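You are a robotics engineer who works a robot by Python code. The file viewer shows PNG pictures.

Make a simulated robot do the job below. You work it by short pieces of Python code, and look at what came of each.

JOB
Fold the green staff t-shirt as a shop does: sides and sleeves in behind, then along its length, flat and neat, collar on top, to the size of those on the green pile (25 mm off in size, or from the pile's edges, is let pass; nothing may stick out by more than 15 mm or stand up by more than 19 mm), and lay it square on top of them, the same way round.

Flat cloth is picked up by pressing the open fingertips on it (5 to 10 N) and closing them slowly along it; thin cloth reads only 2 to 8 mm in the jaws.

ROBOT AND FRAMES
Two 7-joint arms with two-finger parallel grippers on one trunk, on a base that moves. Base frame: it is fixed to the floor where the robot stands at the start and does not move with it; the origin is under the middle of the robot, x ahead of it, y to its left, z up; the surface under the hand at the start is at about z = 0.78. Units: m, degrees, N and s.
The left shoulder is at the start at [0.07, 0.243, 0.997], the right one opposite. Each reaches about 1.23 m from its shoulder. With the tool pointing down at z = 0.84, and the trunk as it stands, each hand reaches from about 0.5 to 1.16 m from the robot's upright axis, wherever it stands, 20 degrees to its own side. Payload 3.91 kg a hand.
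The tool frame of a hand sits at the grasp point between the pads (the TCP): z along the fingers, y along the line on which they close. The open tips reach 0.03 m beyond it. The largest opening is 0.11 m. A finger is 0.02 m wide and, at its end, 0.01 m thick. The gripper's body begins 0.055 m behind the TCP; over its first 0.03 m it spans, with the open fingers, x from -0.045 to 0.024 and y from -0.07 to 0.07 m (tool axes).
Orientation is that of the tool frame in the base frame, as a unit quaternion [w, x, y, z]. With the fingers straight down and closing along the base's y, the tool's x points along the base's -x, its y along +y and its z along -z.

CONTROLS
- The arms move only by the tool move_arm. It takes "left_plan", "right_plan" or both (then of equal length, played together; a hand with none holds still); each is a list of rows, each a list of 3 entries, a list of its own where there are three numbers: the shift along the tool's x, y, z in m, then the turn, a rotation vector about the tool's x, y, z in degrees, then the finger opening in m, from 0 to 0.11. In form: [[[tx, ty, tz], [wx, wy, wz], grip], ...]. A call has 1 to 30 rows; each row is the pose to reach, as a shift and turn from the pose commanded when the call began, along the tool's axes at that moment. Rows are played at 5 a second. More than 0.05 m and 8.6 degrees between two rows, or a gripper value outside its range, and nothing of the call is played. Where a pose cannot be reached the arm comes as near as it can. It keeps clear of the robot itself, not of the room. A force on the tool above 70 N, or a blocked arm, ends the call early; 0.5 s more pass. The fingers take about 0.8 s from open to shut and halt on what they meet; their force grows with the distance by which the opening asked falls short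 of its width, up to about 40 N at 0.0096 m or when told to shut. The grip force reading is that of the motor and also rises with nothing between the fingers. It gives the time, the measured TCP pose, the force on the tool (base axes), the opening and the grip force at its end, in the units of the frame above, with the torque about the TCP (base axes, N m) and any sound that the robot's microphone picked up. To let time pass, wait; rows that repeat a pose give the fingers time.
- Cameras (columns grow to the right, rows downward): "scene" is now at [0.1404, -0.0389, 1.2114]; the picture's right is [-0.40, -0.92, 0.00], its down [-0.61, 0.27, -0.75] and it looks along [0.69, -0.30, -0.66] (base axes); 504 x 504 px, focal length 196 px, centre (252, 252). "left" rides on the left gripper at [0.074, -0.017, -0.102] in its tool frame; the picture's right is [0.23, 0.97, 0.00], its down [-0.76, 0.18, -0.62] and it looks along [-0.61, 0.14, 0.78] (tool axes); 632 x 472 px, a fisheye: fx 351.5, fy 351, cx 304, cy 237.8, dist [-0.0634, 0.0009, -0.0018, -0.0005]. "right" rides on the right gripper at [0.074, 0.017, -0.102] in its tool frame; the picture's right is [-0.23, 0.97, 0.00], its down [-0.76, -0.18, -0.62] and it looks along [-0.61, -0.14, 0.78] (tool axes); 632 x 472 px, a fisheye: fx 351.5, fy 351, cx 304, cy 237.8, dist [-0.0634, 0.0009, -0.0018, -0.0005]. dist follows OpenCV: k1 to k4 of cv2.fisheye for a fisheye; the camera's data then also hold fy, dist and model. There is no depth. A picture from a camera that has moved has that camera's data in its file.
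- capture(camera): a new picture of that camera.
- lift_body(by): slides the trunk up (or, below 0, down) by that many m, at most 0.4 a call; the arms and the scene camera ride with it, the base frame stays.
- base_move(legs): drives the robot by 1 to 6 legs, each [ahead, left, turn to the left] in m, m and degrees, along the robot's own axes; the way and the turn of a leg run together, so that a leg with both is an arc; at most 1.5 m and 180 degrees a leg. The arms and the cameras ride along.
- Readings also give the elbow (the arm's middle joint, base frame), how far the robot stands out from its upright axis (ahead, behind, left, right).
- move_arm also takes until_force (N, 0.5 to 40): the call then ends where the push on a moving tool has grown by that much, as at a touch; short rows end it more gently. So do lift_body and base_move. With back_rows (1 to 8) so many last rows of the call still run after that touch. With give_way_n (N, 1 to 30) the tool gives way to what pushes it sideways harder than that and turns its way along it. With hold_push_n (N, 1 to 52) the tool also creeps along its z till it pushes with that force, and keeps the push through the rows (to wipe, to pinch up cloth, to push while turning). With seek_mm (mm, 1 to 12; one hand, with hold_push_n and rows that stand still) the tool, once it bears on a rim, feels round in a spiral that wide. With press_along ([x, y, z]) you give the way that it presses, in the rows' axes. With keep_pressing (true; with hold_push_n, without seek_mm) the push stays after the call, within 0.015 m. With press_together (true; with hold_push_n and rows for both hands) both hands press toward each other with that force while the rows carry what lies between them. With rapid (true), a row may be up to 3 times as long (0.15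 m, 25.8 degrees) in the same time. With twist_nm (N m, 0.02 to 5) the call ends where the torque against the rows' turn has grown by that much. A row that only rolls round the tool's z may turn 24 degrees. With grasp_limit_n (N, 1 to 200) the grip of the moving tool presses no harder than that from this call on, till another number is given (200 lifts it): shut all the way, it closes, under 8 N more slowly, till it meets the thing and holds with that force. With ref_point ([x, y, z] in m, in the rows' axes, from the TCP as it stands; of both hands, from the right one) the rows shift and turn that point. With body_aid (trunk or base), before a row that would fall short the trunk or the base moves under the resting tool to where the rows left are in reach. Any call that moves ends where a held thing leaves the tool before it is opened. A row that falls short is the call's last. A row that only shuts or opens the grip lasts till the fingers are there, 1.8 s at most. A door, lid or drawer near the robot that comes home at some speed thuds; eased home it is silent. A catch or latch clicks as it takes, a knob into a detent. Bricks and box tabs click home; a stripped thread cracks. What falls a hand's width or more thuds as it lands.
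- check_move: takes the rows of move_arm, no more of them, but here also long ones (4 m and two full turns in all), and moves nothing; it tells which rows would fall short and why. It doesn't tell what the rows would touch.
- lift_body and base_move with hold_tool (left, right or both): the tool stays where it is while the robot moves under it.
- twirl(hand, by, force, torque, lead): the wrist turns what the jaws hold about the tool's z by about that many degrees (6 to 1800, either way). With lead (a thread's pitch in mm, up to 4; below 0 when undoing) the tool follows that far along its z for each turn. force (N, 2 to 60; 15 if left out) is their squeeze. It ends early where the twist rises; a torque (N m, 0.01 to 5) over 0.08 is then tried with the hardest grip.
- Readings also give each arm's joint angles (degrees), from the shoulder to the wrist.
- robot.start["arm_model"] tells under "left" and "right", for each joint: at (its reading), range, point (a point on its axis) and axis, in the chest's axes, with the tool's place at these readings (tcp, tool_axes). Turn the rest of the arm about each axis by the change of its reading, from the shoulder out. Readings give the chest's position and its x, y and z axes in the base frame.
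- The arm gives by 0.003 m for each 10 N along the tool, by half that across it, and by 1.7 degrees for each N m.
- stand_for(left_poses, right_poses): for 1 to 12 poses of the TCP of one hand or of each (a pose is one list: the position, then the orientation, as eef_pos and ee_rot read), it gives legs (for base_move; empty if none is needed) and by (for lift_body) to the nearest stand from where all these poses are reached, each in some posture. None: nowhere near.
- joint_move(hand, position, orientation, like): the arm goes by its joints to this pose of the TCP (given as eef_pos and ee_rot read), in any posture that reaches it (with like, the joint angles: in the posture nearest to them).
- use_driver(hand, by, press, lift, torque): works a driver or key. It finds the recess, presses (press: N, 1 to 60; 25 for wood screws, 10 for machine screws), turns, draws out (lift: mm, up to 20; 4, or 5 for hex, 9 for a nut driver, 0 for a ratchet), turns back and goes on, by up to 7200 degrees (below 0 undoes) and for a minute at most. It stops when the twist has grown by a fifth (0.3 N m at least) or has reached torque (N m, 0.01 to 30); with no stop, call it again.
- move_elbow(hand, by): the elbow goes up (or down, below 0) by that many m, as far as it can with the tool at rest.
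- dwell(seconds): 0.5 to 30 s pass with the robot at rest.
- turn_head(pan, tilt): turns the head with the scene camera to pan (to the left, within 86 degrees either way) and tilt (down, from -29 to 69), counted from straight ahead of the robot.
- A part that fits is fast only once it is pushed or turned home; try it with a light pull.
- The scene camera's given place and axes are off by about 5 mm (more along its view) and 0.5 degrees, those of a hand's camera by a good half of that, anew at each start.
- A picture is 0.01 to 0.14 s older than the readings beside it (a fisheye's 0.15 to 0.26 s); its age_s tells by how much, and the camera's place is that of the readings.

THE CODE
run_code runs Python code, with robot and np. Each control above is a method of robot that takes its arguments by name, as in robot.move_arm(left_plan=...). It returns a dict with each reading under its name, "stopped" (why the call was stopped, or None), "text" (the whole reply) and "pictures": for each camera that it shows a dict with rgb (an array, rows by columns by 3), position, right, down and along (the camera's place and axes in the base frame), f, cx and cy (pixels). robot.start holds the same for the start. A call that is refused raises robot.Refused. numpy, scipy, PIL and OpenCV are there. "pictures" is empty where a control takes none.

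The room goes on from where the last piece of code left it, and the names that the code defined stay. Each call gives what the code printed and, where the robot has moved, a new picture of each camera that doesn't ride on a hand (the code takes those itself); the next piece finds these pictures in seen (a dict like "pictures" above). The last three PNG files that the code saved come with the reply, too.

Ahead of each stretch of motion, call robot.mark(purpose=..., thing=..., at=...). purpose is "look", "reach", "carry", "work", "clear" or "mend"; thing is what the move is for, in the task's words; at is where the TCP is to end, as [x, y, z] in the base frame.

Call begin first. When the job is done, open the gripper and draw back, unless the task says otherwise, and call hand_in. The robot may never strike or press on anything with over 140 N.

Request:
begin()

```text
The code runs in /workdir/runs/start0.
t: 0.0
left_eef_pos: [0.7813, 0.0262, 1.0596]
left_ee_rot: [-0.001, 0.0, 1.0, 0.0]
left_contact_force: [0.0, 0.0, 0.0]
left_moment: [0.0, 0.0, 0.0]
left_gripper_width: 0.1099
left_gripper_force: 0.1
left_joint angles: [112.2, 27.9, -92.5, 91.9, 109.6, -96.8, 64.9]
left_elbow: [0.529, 0.462, 1.182]
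right_eef_pos: [0.6563, -0.5697, 1.081]
right_ee_rot: [-0.001, -0.001, 1.0, 0.0]
right_contact_force: [0.0, 0.0, 0.0]
right_moment: [0.0, 0.0, 0.0]
right_gripper_width: 0.1099
right_gripper_force: 0.1
right_joint angles: [145.1, 72.2, -125.5, 101.3, -71.9, 104.0, -153.8]
right_elbow: [0.199, -0.748, 1.144]
trunk travel left (down, up): [-0.442, 0.498]
robot x, y, heading: [0.0032, -0.0017, -0.1]
stands out: [0.84, 0.27, 0.54, 0.84]
chest position: [0.0087, -0.0032, 0.9962]
chest axes: [[1.0, 0.0001, -0.0088], [-0.0001, 1.0, 0.0032], [0.0088, -0.0032, 1.0]]
head pan, tilt: [-23.7, 40.9]
at 0 s; pictures: scene
```

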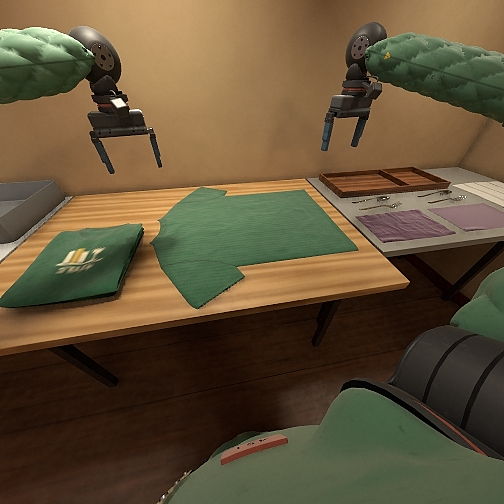

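```python
import numpy as np, cv2
from PIL import Image
print(robot.start.keys())
for k,v in robot.start.items():
    if k not in ('pictures','text'): print(k, v)
P={}
for c in ['scene','left','right']:
    r=robot.capture(camera=c)
    print(r.keys())
    p=r['pictures'][c]
    P[c]=p
    print(c,{k:v for k,v in p.items() if k!='rgb'})
    im=Image.fromarray(p['rgb'])
    im=im.resize((im.width*2,im.height*2),Image.LANCZOS)
    im.save(f'{c}0.png')
```

```text
dict_keys(['stopped', 'text', 't', 'left_eef_pos', 'left_ee_rot', 'left_contact_force', 'left_moment', 'left_gripper_width', 'left_gripper_force', 'left_joint angles', 'left_elbow', 'right_eef_pos', 'right_ee_rot', 'right_contact_force', 'right_moment', 'right_gripper_width', 'right_gripper_force', 'right_joint angles', 'right_elbow', 'trunk travel left (down, up)', 'robot x, y, heading', 'stands out', 'chest position', 'chest axes', 'head pan, tilt', 'pictures', 'arm_model'])
stopped None
t 0.0
left_eef_pos [0.7813, 0.0262, 1.0596]
left_ee_rot [-0.001, 0.0, 1.0, 0.0]
left_contact_force [0.0, 0.0, 0.0]
left_moment [0.0, 0.0, 0.0]
left_gripper_width 0.1099
left_gripper_force 0.1
left_joint angles [112.2, 27.9, -92.5, 91.9, 109.6, -96.8, 64.9]
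left_elbow [0.529, 0.462, 1.182]
right_eef_pos [0.6563, -0.5697, 1.081]
right_ee_rot [-0.001, -0.001, 1.0, 0.0]
right_contact_force [0.0, 0.0, 0.0]
right_moment [0.0, 0.0, 0.0]
right_gripper_width 0.1099
right_gripper_force 0.1
right_joint angles [145.1, 72.2, -125.5, 101.3, -71.9, 104.0, -153.8]
right_elbow [0.199, -0.748, 1.144]
trunk travel left (down, up) [-0.442, 0.498]
robot x, y, heading [0.0032, -0.0017, -0.1]
stands out [0.84, 0.27, 0.54, 0.84]
chest position [0.0087, -0.0032, 0.9962]
chest axes [[1.0, 0.0001, -0.0088], [-0.0001, 1.0, 0.0032], [0.0088, -0.0032, 1.0]]
head pan, tilt [-23.7, 40.9]
arm_model {'left': {'at': [112.15, 27.85, -92.48, 91.93, 109.56, -96.84, 64.86], 'range': [[-66.0, 170.0], [-23.0, 147.0], [-147.0, 147.0], [2.0, 144.0], [-164.0, 164.0], [-115.0, 115.0], [-172.0, 172.0]], 'point': [[0.0613, 0.1591, 0.0008], [0.0613, 0.2457, 0.0005], [0.1936, 0.3217, 0.0555], [0.5191, 0.4662, 0.1891], [0.617, 0.339, 0.2228], [0.7595, 0.0341, 0.2674], [0.7604, 0.0338, 0.2124]], 'axis': [[0.0, -1.0, 0.0032], [-0.3851, 0.003, 0.9229], [-0.8159, -0.4683, -0.339], [0.3661, 0.0352, -0.9299], [-0.4196, 0.8982, -0.1312], [-0.9052, -0.4248, -0.0124], [-0.0165, 0.0059, 0.9998]], 'slides': [False, False, False, False, False, False, False], 'tcp': [0.7626, 0.033, 0.0774], 'tool_axes': [[-0.9999, 0.0001, -0.0165], [0.0002, 1.0, -0.0059], [0.0165, -0.0059, -0.9998]]}, 'right': {'at': [145.1, 72.15, -125.53, 101.28, -71.95, 104.02, -153.75], 'range': [[-66.0, 170.0], [-23.0, 147.0], [-147.0, 147.0], [2.0, 144.0], [-164.0, 164.0], [-115.0, 115.0], [-172.0, 172.0]], 'point': [[0.0613, -0.1526, 0.0018], [0.0613, -0.2393, 0.0021], [0.0893, -0.3936, 0.0436], [0.1889, -0.7443, 0.152], [0.3402, -0.7082, 0.2042], [0.634, -0.5616, 0.2904], [0.6349, -0.562, 0.2354]], 'axis': [[0.0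, -1.0, 0.0032], [0.8251, -0.0019, -0.565], [0.1731, -0.951, 0.256], [-0.359, 0.1811, 0.9156], [0.8655, 0.4316, 0.254], [-0.4433, 0.8963, -0.0126], [0.0166, -0.0059, -0.9998]], 'slides': [False, False, False, False, False, False, False], 'tcp': [0.6371, -0.5627, 0.1004], 'tool_axes': [[-0.9999, -0.0013, -0.0166], [-0.0012, 1.0, -0.0059], [0.0166, -0.0059, -0.9998]]}}
dict_keys(['stopped', 'text', 'taken', 'pictures'])
scene {'position': array([ 0.1404, -0.0389,  1.2114]), 'right': array([-4.025e-01, -9.154e-01,  6.000e-04]), 'down': array([-0.6062,  0.2661, -0.7495]), 'along': array([ 0.6859, -0.302 , -0.662 ]), 'f': 196.5, 'cx': 252.0, 'cy': 252.0, 'age_s': 0.049}
dict_keys(['stopped', 'text', 'taken', 'pictures'])
left {'position': array([0.7085, 0.0103, 1.1634]), 'right': array([-2.262e-01,  9.740e-01,  6.000e-04]), 'down': array([0.7614, 0.1764, 0.6239]), 'along': array([ 0.6076,  0.1416, -0.7815]), 'f': 351.5, 'cx': 304.0, 'cy': 237.8, 'fy': 351.0, 'dist': array([-0.0634,  0.0009, -0.0018, -0.0005]), 'model': 'fisheye', 'age_s': 0.249}
dict_keys(['stopped', 'text', 'taken', 'pictures'])
right {'position': array([ 0.5836, -0.5523,  1.1835]), 'right': array([2.269e-01, 9.740e-01, 9.000e-04]), 'down': array([ 0.7612, -0.1779,  0.6236]), 'along': array([ 0.6075, -0.1408, -0.7818]), 'f': 351.5, 'cx': 304.0, 'cy': 237.8, 'fy': 351.0, 'dist': array([-0.0634,  0.0009, -0.0018, -0.0005]), 'model': 'fisheye', 'age_s': 0.226}
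at 0 s; pictures: scene0.png, left0.png, right0.png
```

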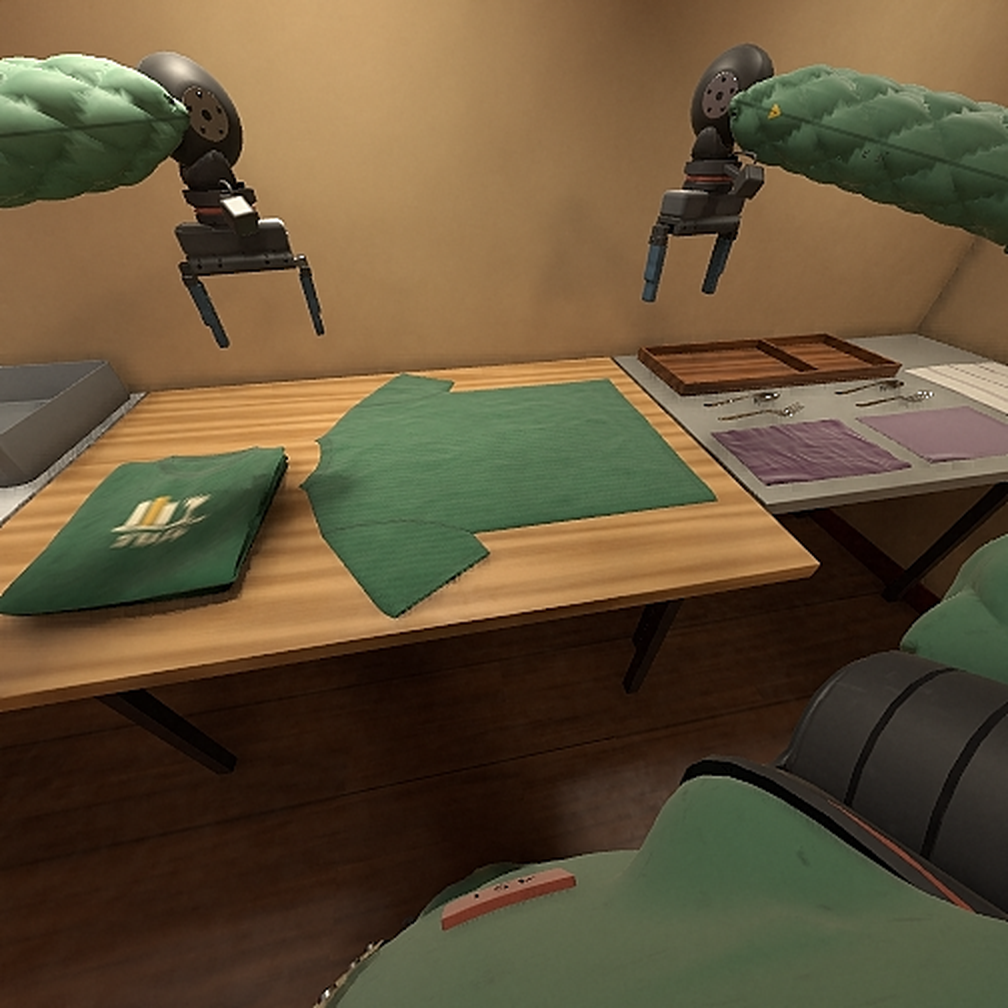

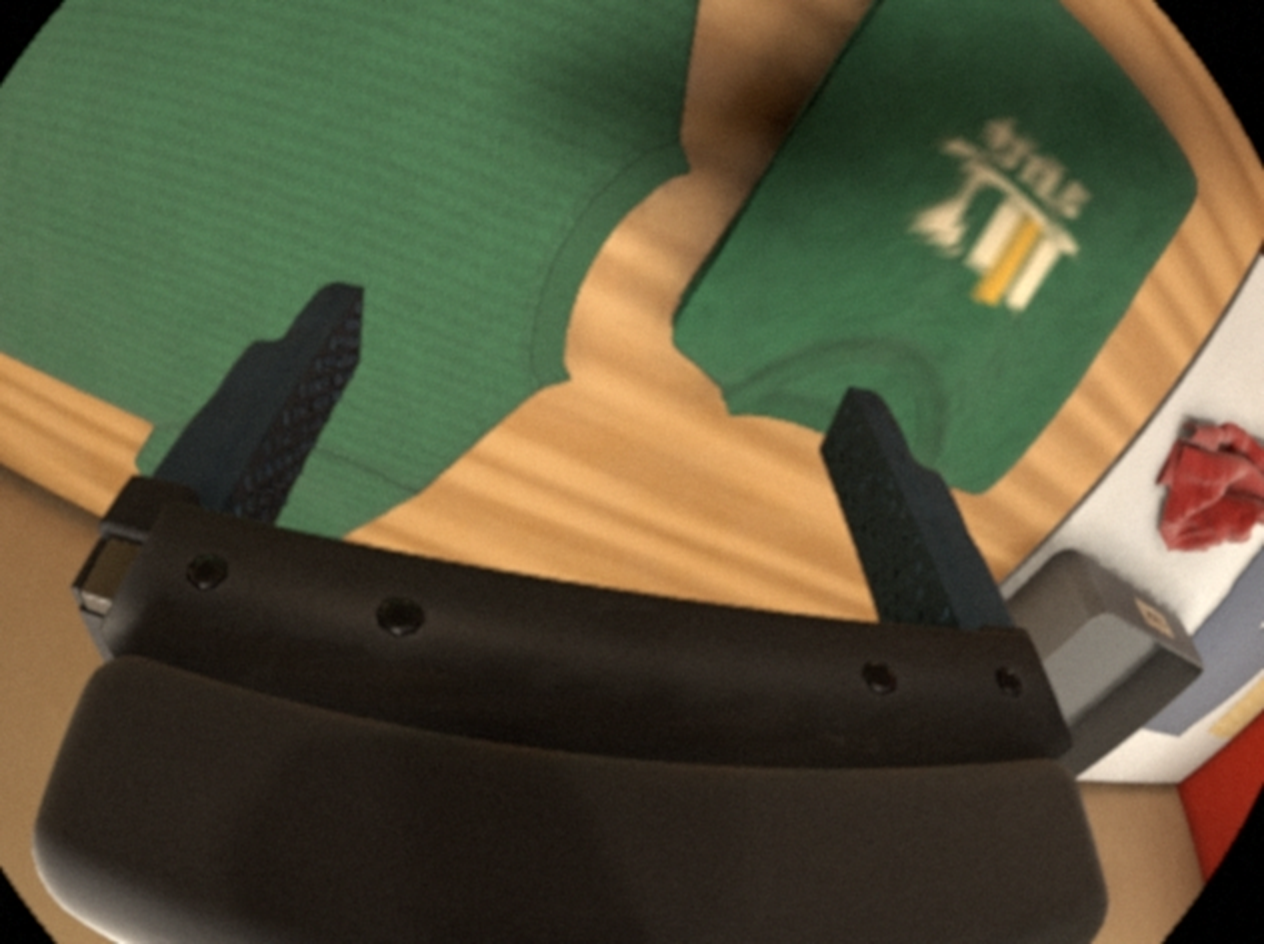

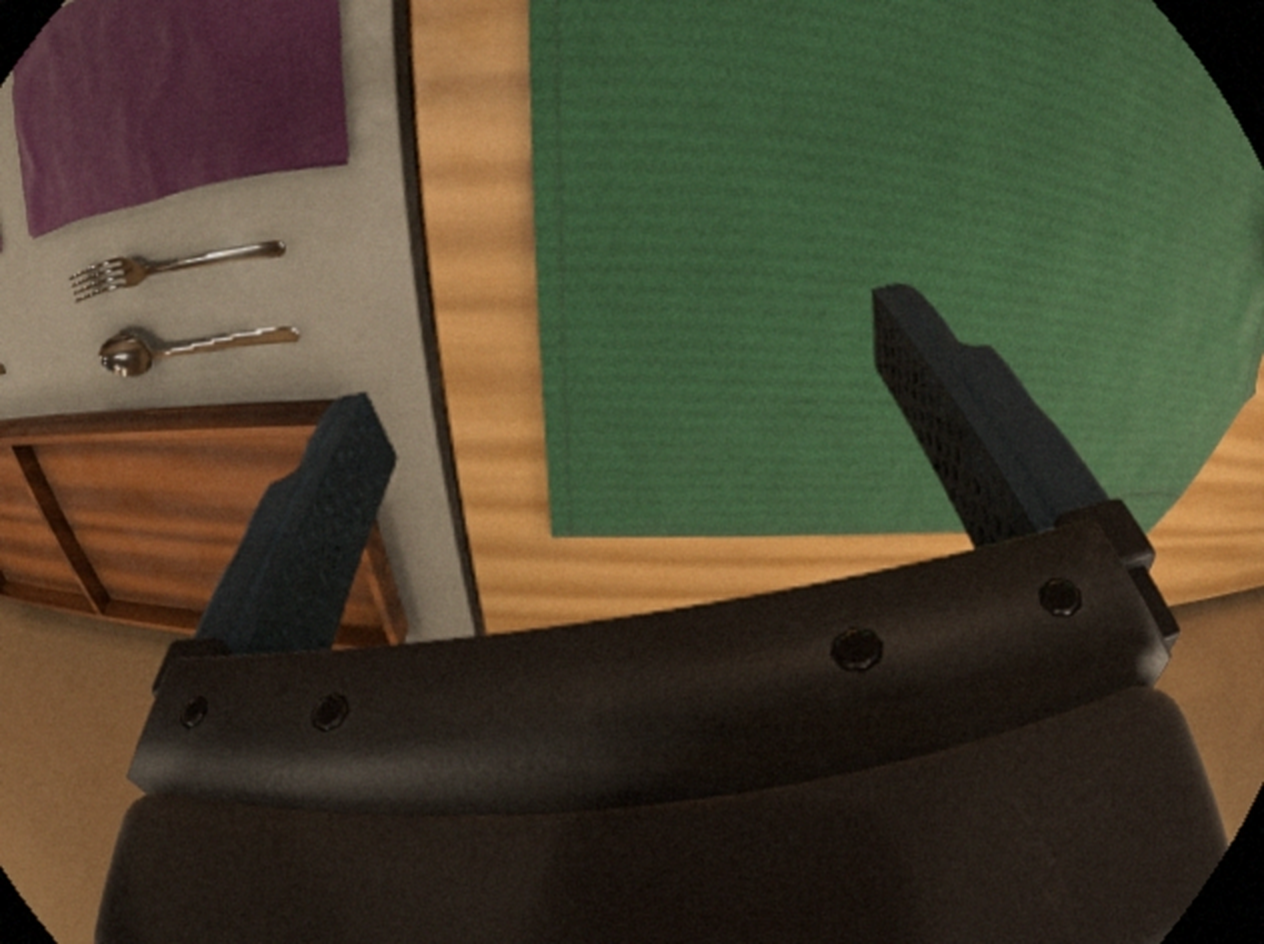

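```python
from PIL import ImageDraw
def proj(p, X):
    X=np.asarray(X,float)
    d=X-np.array(p['position'])
    x=d@np.array(p['right']); y=d@np.array(p['down']); z=d@np.array(p['along'])
    if p.get('model')=='fisheye':
        r=np.sqrt(x*x+y*y)+1e-12
        th=np.arctan2(r,z); k=p['dist']
        thd=th*(1+k[0]*th**2+k[1]*th**4+k[2]*th**6+k[3]*th**8)
        u=p['f']*thd*x/r+p['cx']; v=p['fy']*thd*y/r+p['cy']
        bad=th>1.35
    else:
        zz=np.where(z>1e-3,z,1e-3)
        u=p['f']*x/zz+p['cx']; v=p['f']*y/zz+p['cy']; bad=z<1e-3
    u=np.where(bad,-1e4,u); v=np.where(bad,-1e4,v)
    return u,v
def ray(p,u,v):
    if p.get('model')=='fisheye':
        a=(u-p['cx'])/p['f']; b=(v-p['cy'])/p['fy']; thd=np.hypot(a,b); k=p['dist']; th=thd
        for _ in range(30):
            th=thd/(1+k[0]*th**2+k[1]*th**4+k[2]*th**6+k[3]*th**8)
        d=np.array([np.sin(th)*a/thd,np.sin(th)*b/thd,np.cos(th)])
    else:
        d=np.array([(u-p['cx'])/p['f'],(v-p['cy'])/p['f'],1.0])
    D=d[0]*np.array(p['right'])+d[1]*np.array(p['down'])+d[2]*np.array(p['along'])
    return D/np.linalg.norm(D)
def hit(p,u,v,z=0.78):
    D=ray(p,u,v); o=np.array(p['position']); return o+D*(z-o[2])/D[2]
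def tri(obs):
    A=np.zeros((3,3)); b=np.zeros(3)
    for p,u,v in obs:
        D=ray(p,u,v); M=np.eye(3)-np.outer(D,D); A+=M; b+=M@np.array(p['position'])
    X=np.linalg.solve(A,b)
    return X,[float(np.linalg.norm(np.cross(X-np.array(p['position']),ray(p,u,v)))) for p,u,v in obs]
def ortho(p,z=0.78,xr=(0.35,1.25),yr=(-0.8,0.45),s=1000,grid=True,name=None,gain=1.0,step=0.05):
    xs=np.arange(xr[1],xr[0],-1/s); ys=np.arange(yr[1],yr[0],-1/s)
    Y,X=np.meshgrid(ys,xs)
    u,v=proj(p,np.stack([X,Y,np.full_like(X,z)],-1))
    im=cv2.remap(p['rgb'],u.astype(np.float32),v.astype(np.float32),cv2.INTER_CUBIC)
    im=np.clip(im.astype(float)*gain,0,255).astype(np.uint8)
    I=Image.fromarray(im)
    if grid:
        d=ImageDraw.Draw(I,'RGBA')
        for x in np.arange(np.ceil(xr[0]/step)*step,xr[1],step):
            r=(xr[1]-x)*s; d.line([(0,r),(I.width,r)],fill=(255,255,255,60)); d.text((2,r-10),f'{x:.2f}',fill=(255,255,0,255))
        for y in np.arange(np.ceil(yr[0]/step)*step,yr[1],step):
            c=(yr[1]-y)*s; d.line([(c,0),(c,I.height)],fill=(255,255,255,60)); d.text((c+2,2),f'{y:.2f}',fill=(255,255,0,255))
    if name: I.save(name)
    return I
for c in P: ortho(P[c],name=f'o_{c}.png')
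```

```text
at 0 s; pictures: o_scene.png, o_left.png, o_right.png
```

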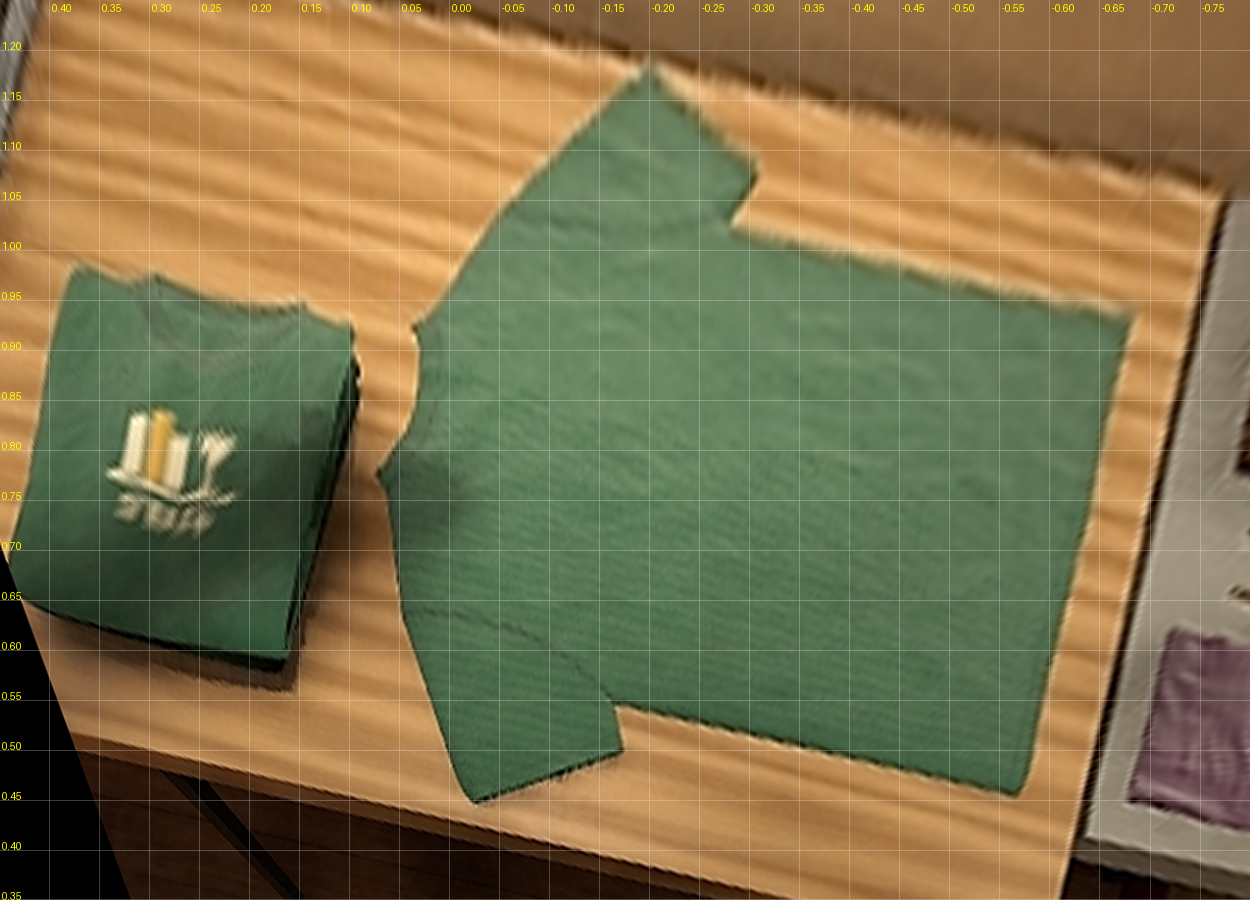

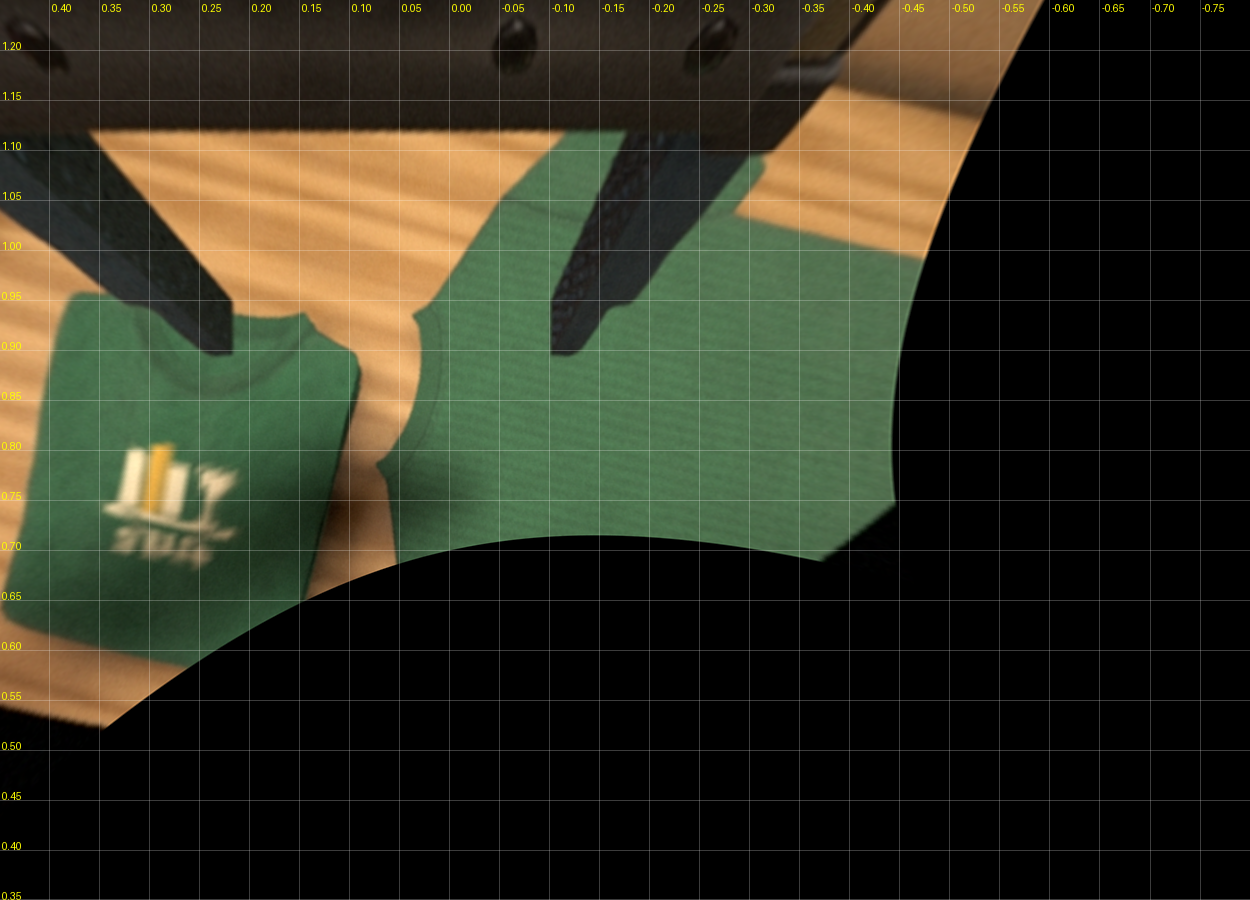

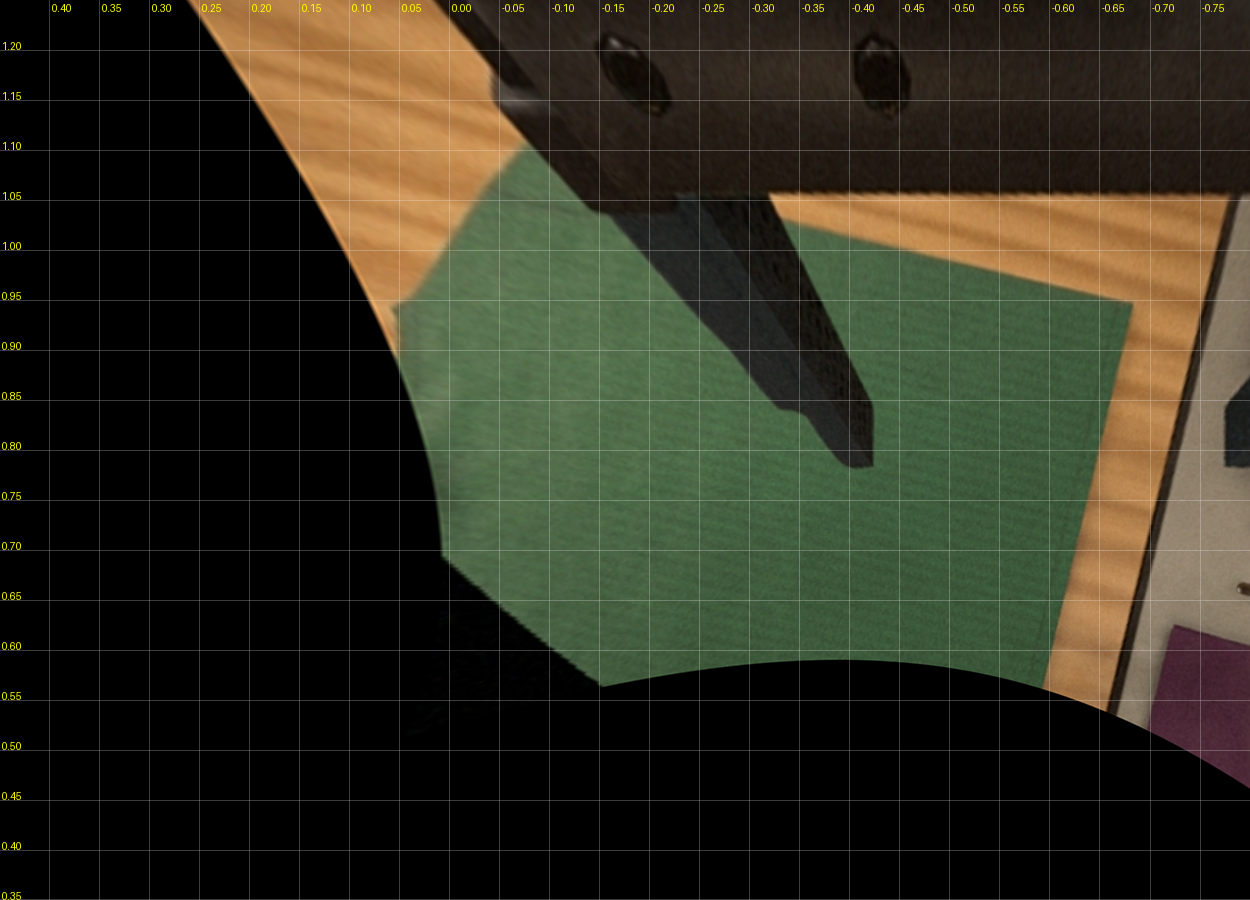

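```python
def crop(p,box,k=6,name='c.png',gain=1.0,gamma=1.0):
    a=p['rgb'].astype(float)/255
    a=np.clip((a*gain)**gamma,0,1)
    I=Image.fromarray((a*255).astype(np.uint8)).crop(box); I=I.resize((I.width*k,I.height*k),Image.BICUBIC)
    d=ImageDraw.Draw(I,'RGBA')
    st=10 if k>=6 else 20
    for x in range(int(np.ceil(box[0]/st)*st),box[2],st):
        c=(x-box[0]+0.5)*k; d.line([(c,0),(c,8)],fill=(255,255,0,255)); d.text((c+2,8),str(x),fill=(255,255,0,255))
    for y in range(int(np.ceil(box[1]/st)*st),box[3],st):
        c=(y-box[1]+0.5)*k; d.line([(0,c),(8,c)],fill=(255,255,0,255)); d.text((10,c-5),str(y),fill=(255,255,0,255))
    I.save(name); return I
# average several frames (robot at rest) to lower the grain
def cap(c,n=4):
    ps=[robot.capture(camera=c)['pictures'][c] for _ in range(n)]
    p=dict(ps[-1]); p['rgb']=np.mean([q['rgb'].astype(float) for q in ps],0).round().astype(np.uint8); return p
for c in P: P[c]=cap(c)
P0=dict(P)
crop(P['scene'],(0,200,170,320),8,'c1.png',gamma=0.7)
crop(P['left'],(260,0,632,280),4,'c2.png',gamma=0.7)
```

```text
at 0 s; pictures: c1.png, c2.png
```

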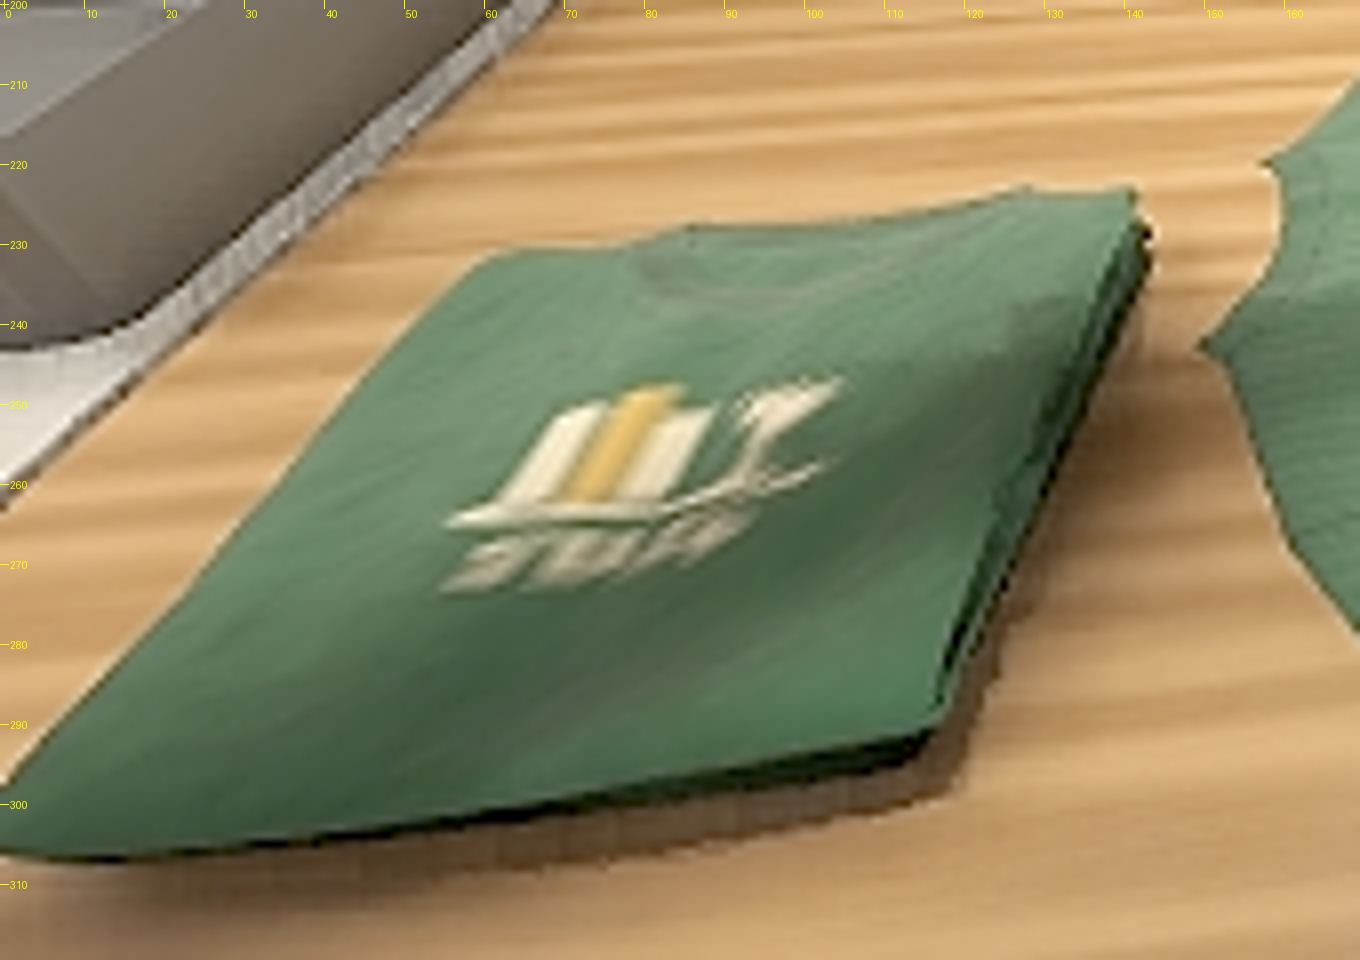

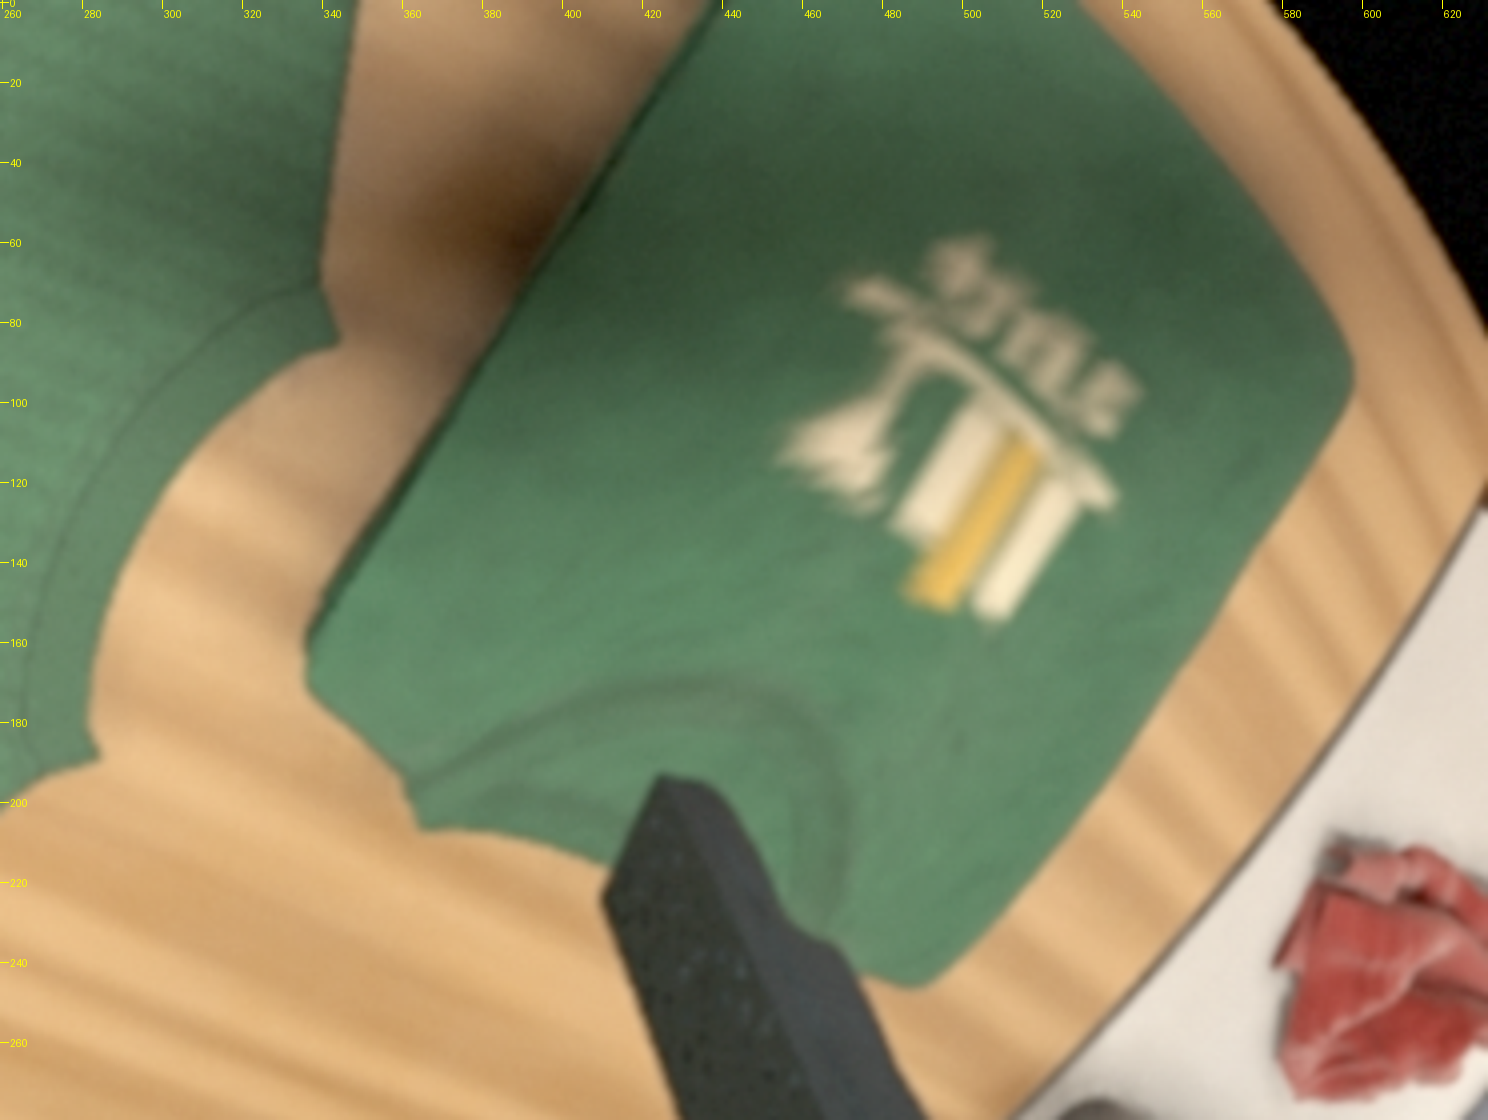

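```python
S,L,R=P['scene'],P['left'],P['right']
pts={'collar near':[(S,149.3,242.6),(L,344.5,85.5)],
'collar far':[(S,156.8,219.8),(L,284.5,189)],
'pile collar R':[(S,127.5,222.5),(L,364,206.5)],
'logo bar L':[(S,55.3,264.4),(L,538,125.5)],
'logo bar R':[(S,102.5,257.5),(L,471,72.5)],
'yellow top':[(S,81.5,247.8),(L,492,149.5)],
'pile far R':[(S,141,223),(L,336,171)],
'pile far L':[(S,60,231.5),(L,490,246)],
}
for k,o in pts.items():
    X,e=tri(o); print(k,X.round(4),np.round(e,4))
crop(S,(140,175,380,320),6,'c1.png',gamma=0.8)
crop(R,(200,150,632,330),3,'c2.png',gamma=0.7)
```

```text
collar near [0.7881 0.0757 0.7729] [0. 0.]
collar far [0.94   0.0397 0.7714] [0.0013 0.0013]
pile collar R [0.9314 0.1426 0.7896] [0.001 0.001]
logo bar L [0.7402 0.3222 0.8067] [0.001 0.001]
logo bar R [0.7188 0.2    0.8063] [0.0006 0.0006]
yellow top [0.7978 0.2673 0.8066] [0.0013 0.0013]
pile far R [0.8845 0.0906 0.8019] [0.001 0.001]
pile far L [0.9423 0.357  0.8007] [0.0007 0.0007]
at 0 s; pictures: c1.png, c2.png
```

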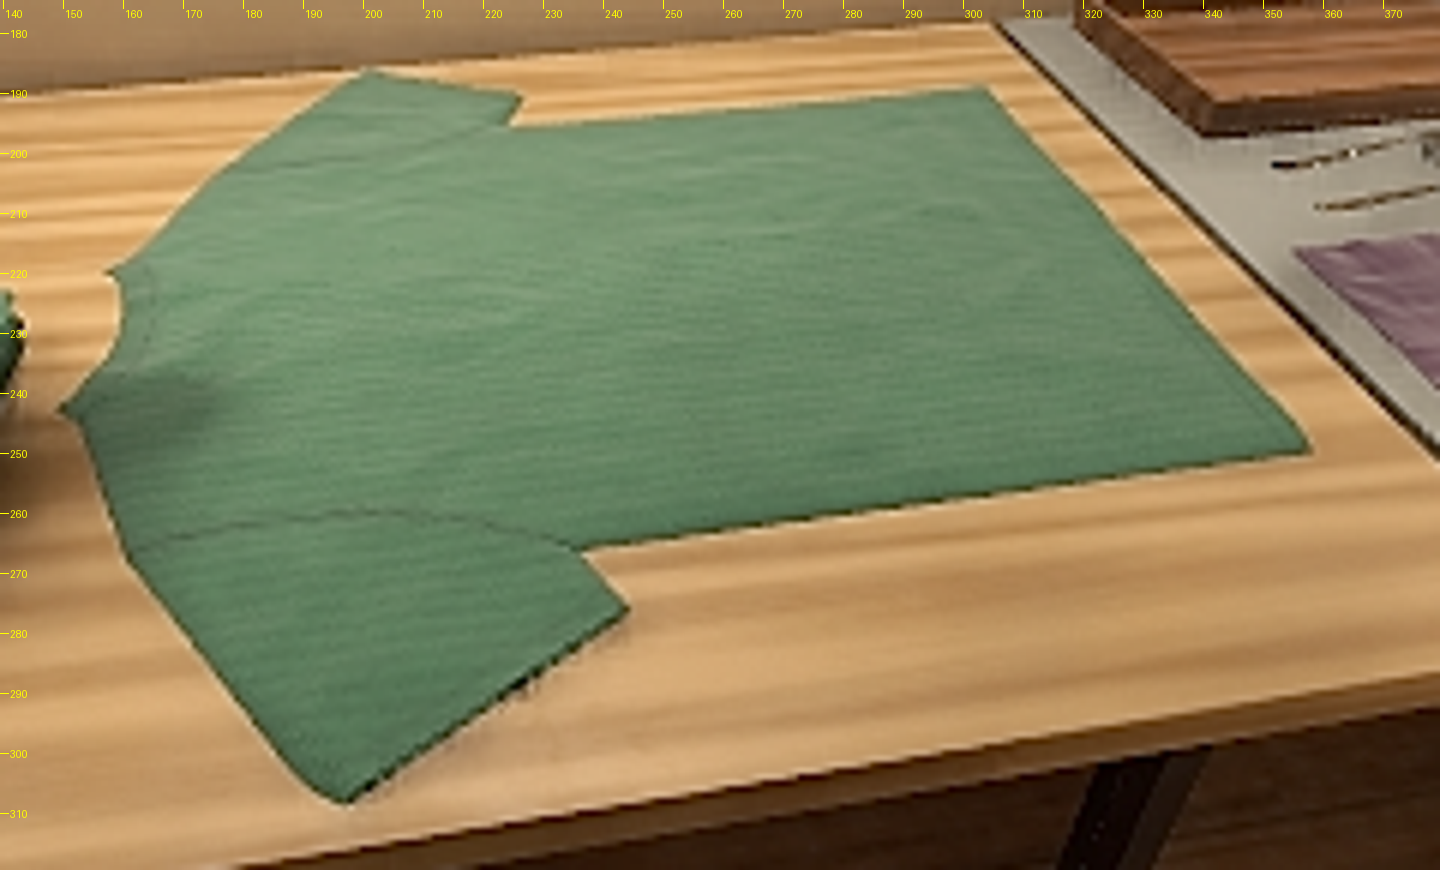

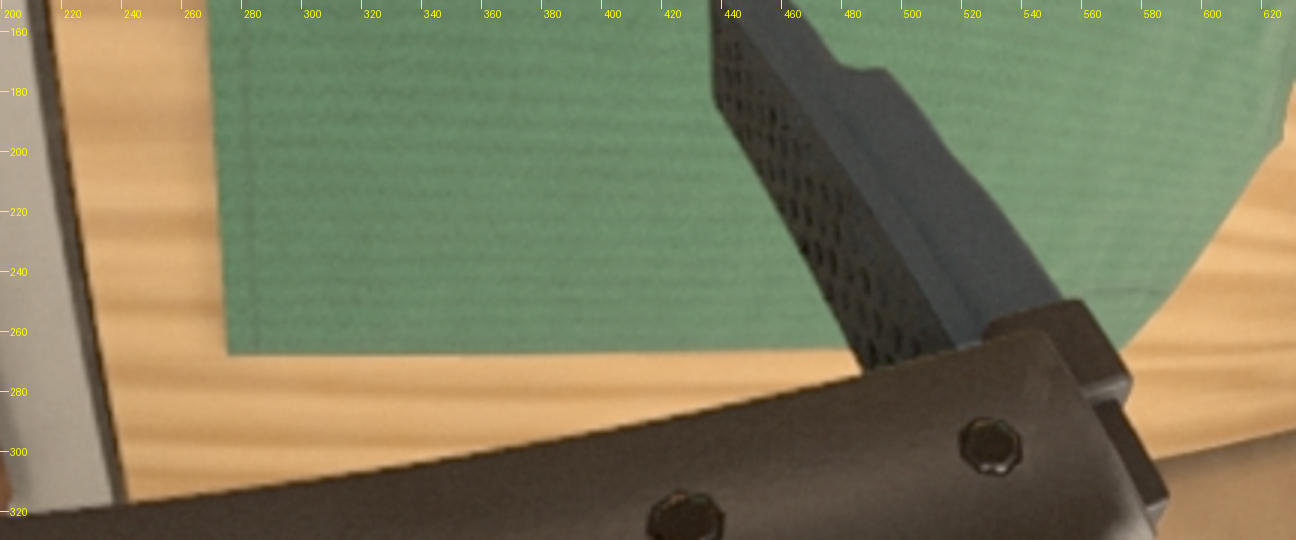

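```python
TH=np.radians(-12.7)
EX=np.array([np.cos(TH),np.sin(TH),0]); EY=np.array([-np.sin(TH),np.cos(TH),0]); EZ=np.array([0,0,1.])
RT=np.stack([EX,EY,EZ],1)   # table -> base
def W(a,b=None,z=None):
    v=np.array(a,float) if b is None else np.array([a,b,z],float); return v@RT.T
def T(X): return np.asarray(X,float)@RT
def orthoT(p,z=0.78,xr=(0.38,1.25),yr=(-0.55,0.68),s=1000,grid=True,name=None,gamma=1.0,step=0.05,marks=None):
    xs=np.arange(xr[1],xr[0],-1/s); ys=np.arange(yr[1],yr[0],-1/s)
    Y,X=np.meshgrid(ys,xs)
    u,v=proj(p,W(np.stack([X,Y,np.full_like(X,z)],-1)))
    im=cv2.remap(p['rgb'],u.astype(np.float32),v.astype(np.float32),cv2.INTER_CUBIC)
    im=(255*(im/255.)**gamma).astype(np.uint8)
    I=Image.fromarray(im); d=ImageDraw.Draw(I,'RGBA')
    if grid:
        for x in np.arange(np.ceil(xr[0]/step)*step,xr[1],step):
            r=(xr[1]-x)*s; d.line([(0,r),(I.width,r)],fill=(255,255,255,60)); d.text((2,r-10),f'{x:.2f}',fill=(255,255,0,255))
        for y in np.arange(np.ceil(yr[0]/step)*step,yr[1],step):
            c=(yr[1]-y)*s; d.line([(c,0),(c,I.height)],fill=(255,255,255,60)); d.text((c+2,2),f'{y:.2f}',fill=(255,255,0,255))
    for m in (marks or []):
        r=(xr[1]-m[0])*s; c=(yr[1]-m[1])*s; d.ellipse([c-3,r-3,c+3,r+3],outline=(255,0,0,255))
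    if name: I.save(name)
    return I
def side(ims,name,vert=False):
    if vert:
        I=Image.new('RGB',(max(i.width for i in ims),sum(i.height for i in ims))); o=0
        for i in ims: I.paste(i,(0,o)); o+=i.height
    else:
        I=Image.new('RGB',(sum(i.width for i in ims),max(i.height for i in ims))); o=0
        for i in ims: I.paste(i,(o,0)); o+=i.width
    I.save(name)
side([orthoT(p,z=0.803,xr=(0.45,0.95),yr=(0.2,0.65),s=1600,gamma=0.7) for p in (S,L)],'a.png')
orthoT(S,z=0.775,name='b.png')
```

```text
at 0 s; pictures: a.png, b.png
```

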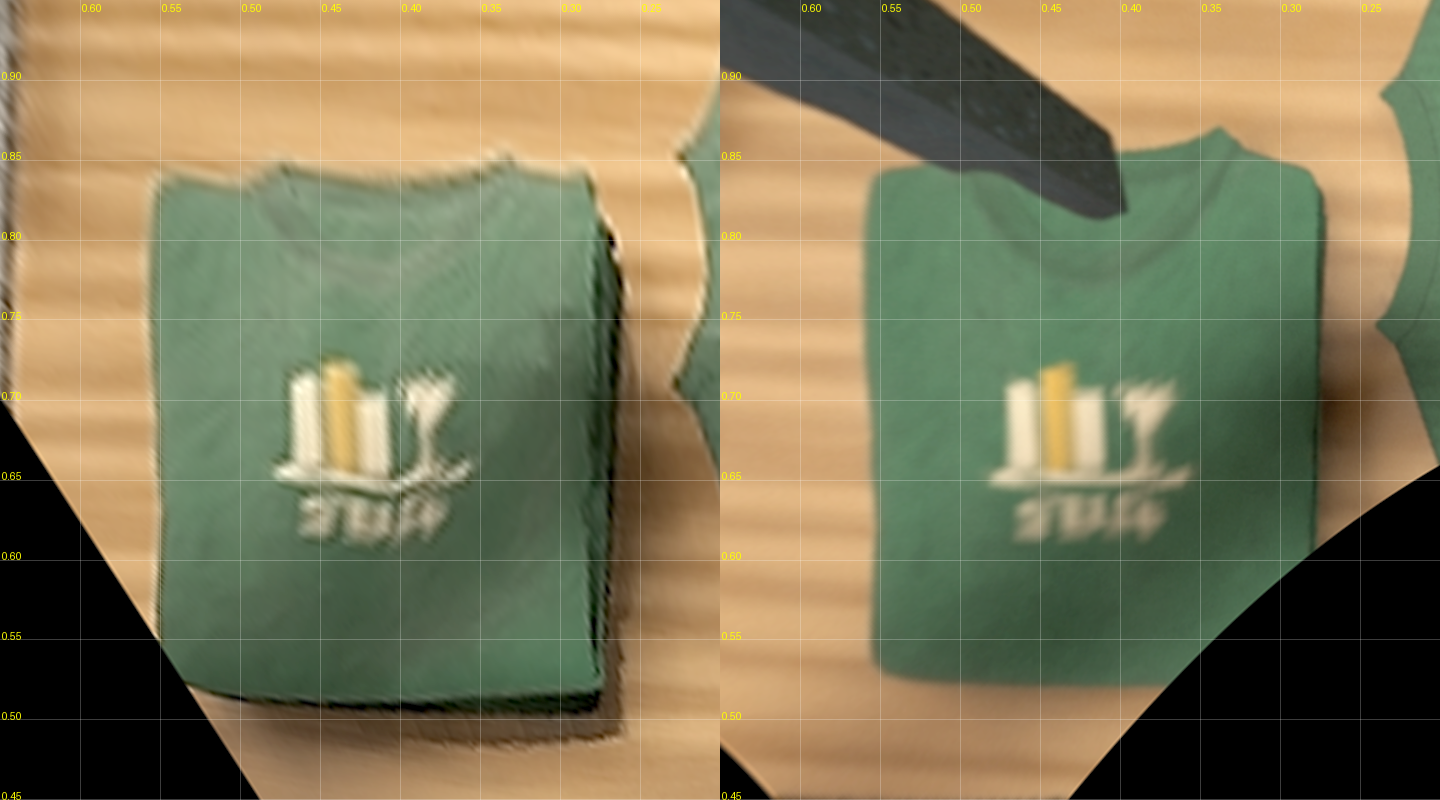

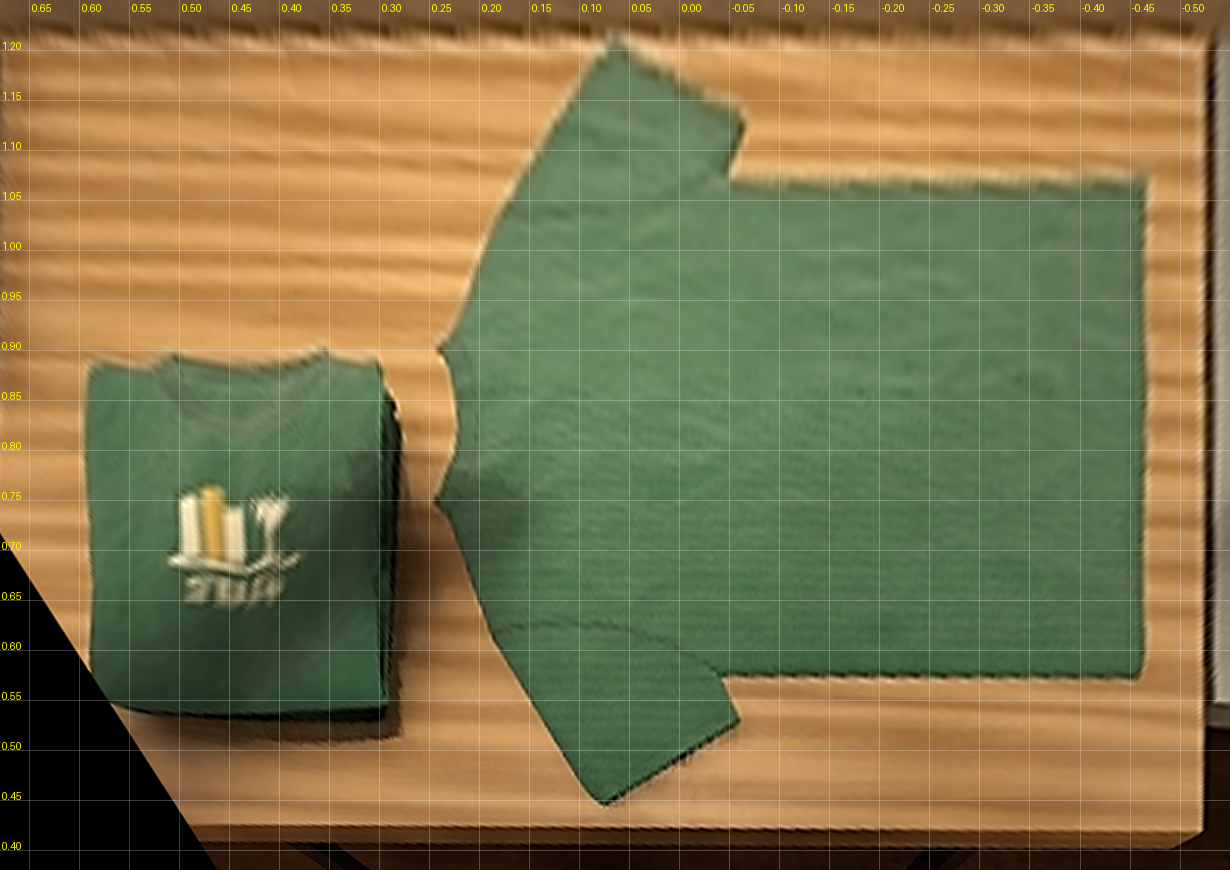

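```python
from scipy.spatial.transform import Rotation as Ro, Slerp
from scipy.optimize import least_squares
AM=robot.start['arm_model']
def q2R(q): return Ro.from_quat([q[1],q[2],q[3],q[0]]).as_matrix()
def R2q(M):
    q=Ro.from_matrix(M).as_quat(); return [float(q[3]),float(q[0]),float(q[1]),float(q[2])]
def Rz(d): return Ro.from_euler('z',d,degrees=True).as_matrix()
R_DOWN=np.diag([-1.,1,-1])
def ori(yaw,tilt=0,tdir=None):
    """yaw in table frame (0: closing along Y', camera on the robot's side); fingers lean by tilt toward table direction tdir (deg)"""
    M=Rz(yaw)@R_DOWN
    if tilt:
        d=np.array([np.cos(np.radians(tdir)),np.sin(np.radians(tdir)),0]); ax=np.cross([0,0,-1.],d)
        M=Ro.from_rotvec(ax*np.radians(tilt)).as_matrix()@M
    return RT@M
def fk(h,q):
    m=AM[h]; Rm=np.eye(3); t=np.zeros(3); pts=[]
    for i in range(7):
        a=np.array(m['axis'][i]); a=a/np.linalg.norm(a); p=np.array(m['point'][i])
        pts.append(Rm@p+t)
        Ri=Ro.from_rotvec(a*np.radians(q[i]-m['at'][i])).as_matrix()
        t=Rm@(p-Ri@p)+t; Rm=Rm@Ri
    return Rm@np.array(m['tcp'])+t, Rm@np.array(m['tool_axes']).T, np.array(pts)
def chest(bx,by,head,z=0.9962):
    return W(bx,by,0)+np.array([0,0,z])+Rz(head+np.degrees(TH))@np.array([0.0055,-0.0015,0]), Rz(head+np.degrees(TH))
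def ik(h,pos,M,ch,q0):
    cp,cR=ch; pl=cR.T@(pos-cp); Ml=cR.T@M; rg=np.array(AM[h]['range']); q0=np.array(q0,float)
    def f(q):
        p,Rm,_=fk(h,q); return np.r_[(p-pl)*1000,Ro.from_matrix(Ml.T@Rm).as_rotvec()*300,(q-q0)*0.01]
    s=least_squares(f,np.clip(q0,rg[:,0]+1,rg[:,1]-1),bounds=(rg[:,0]+.5,rg[:,1]-.5))
    return s.x,np.linalg.norm(s.fun[:6])
ST=robot.start
def pose(h,r=None):
    r=r or ST; return np.array(r[h+'_eef_pos']),q2R(r[h+'_ee_rot'])
def rel(p0,M0,p,M,g):
    return [[float(v) for v in M0.T@(p-p0)],[float(v) for v in np.degrees(Ro.from_matrix(M0.T@M).as_rotvec())],float(g)]
for h,tg in [('left',[(0.49,0.05,0.81,-90),(0.49,0.05,0.81,90),(1.16,0.05,0.81,-90),(1.16,0.05,0.81,90)]),('right',[(0.6,-0.435,0.81,-90),(1.05,-0.435,0.81,-90)])]:
    for t in tg:
        p0,M0=pose(h)
        r=robot.check_move(**{h+'_plan':[rel(p0,M0,W(t[:3]),ori(t[3]),0.05)]})
        print(h,t,r['text'][:400])
        q,e=ik(h,W(t[:3]),ori(t[3]),chest(0,0,12.7),ST[h+'_joint angles']); print('   ',q.round(0),round(e,1))
```

```text
left (0.49, 0.05, 0.81, -90) every row is in reach
    [ 97.  24. -97. 129.  93. -83.   1.] 0.0
left (0.49, 0.05, 0.81, 90) every row is in reach
    [ 132.   10. -129.  129.  113.  -46.  171.] 0.0
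left (1.16, 0.05, 0.81, -90) left hand would fall short: row 1 (row 1: the arm is stretched; short by 0.143 m and 30.0 degrees; no clear posture reaches the last pose from here; it does with the base 0.3 m ahead and 0.0 to the left; with body_aid the robot looks for a place from which the rows are in reach)
    [ 90. -19. -92.   8.  91. -79. -76.] 104.7
left (1.16, 0.05, 0.81, 90) left hand would fall short: row 1 (row 1: the arm is stretched; short by 0.142 m and 22.0 degrees; no clear posture reaches the last pose from here; it does with the base 0.3 m ahead and 0.0 to the left; with body_aid the robot looks for a place from which the rows are in reach)
    [ 90. -19. -95.   8.  94. -79. 104.] 104.7
right (0.6, -0.435, 0.81, -90) every row is in reach
    [ 136.   99. -132.  128.  -93.   97.  -46.] 0.0
right (1.05, -0.435, 0.81, -90) every row is in reach
    [ 109.   47. -132.   55.  -63.   76.  -78.] 0.0
at 0 s; pictures: scene
```

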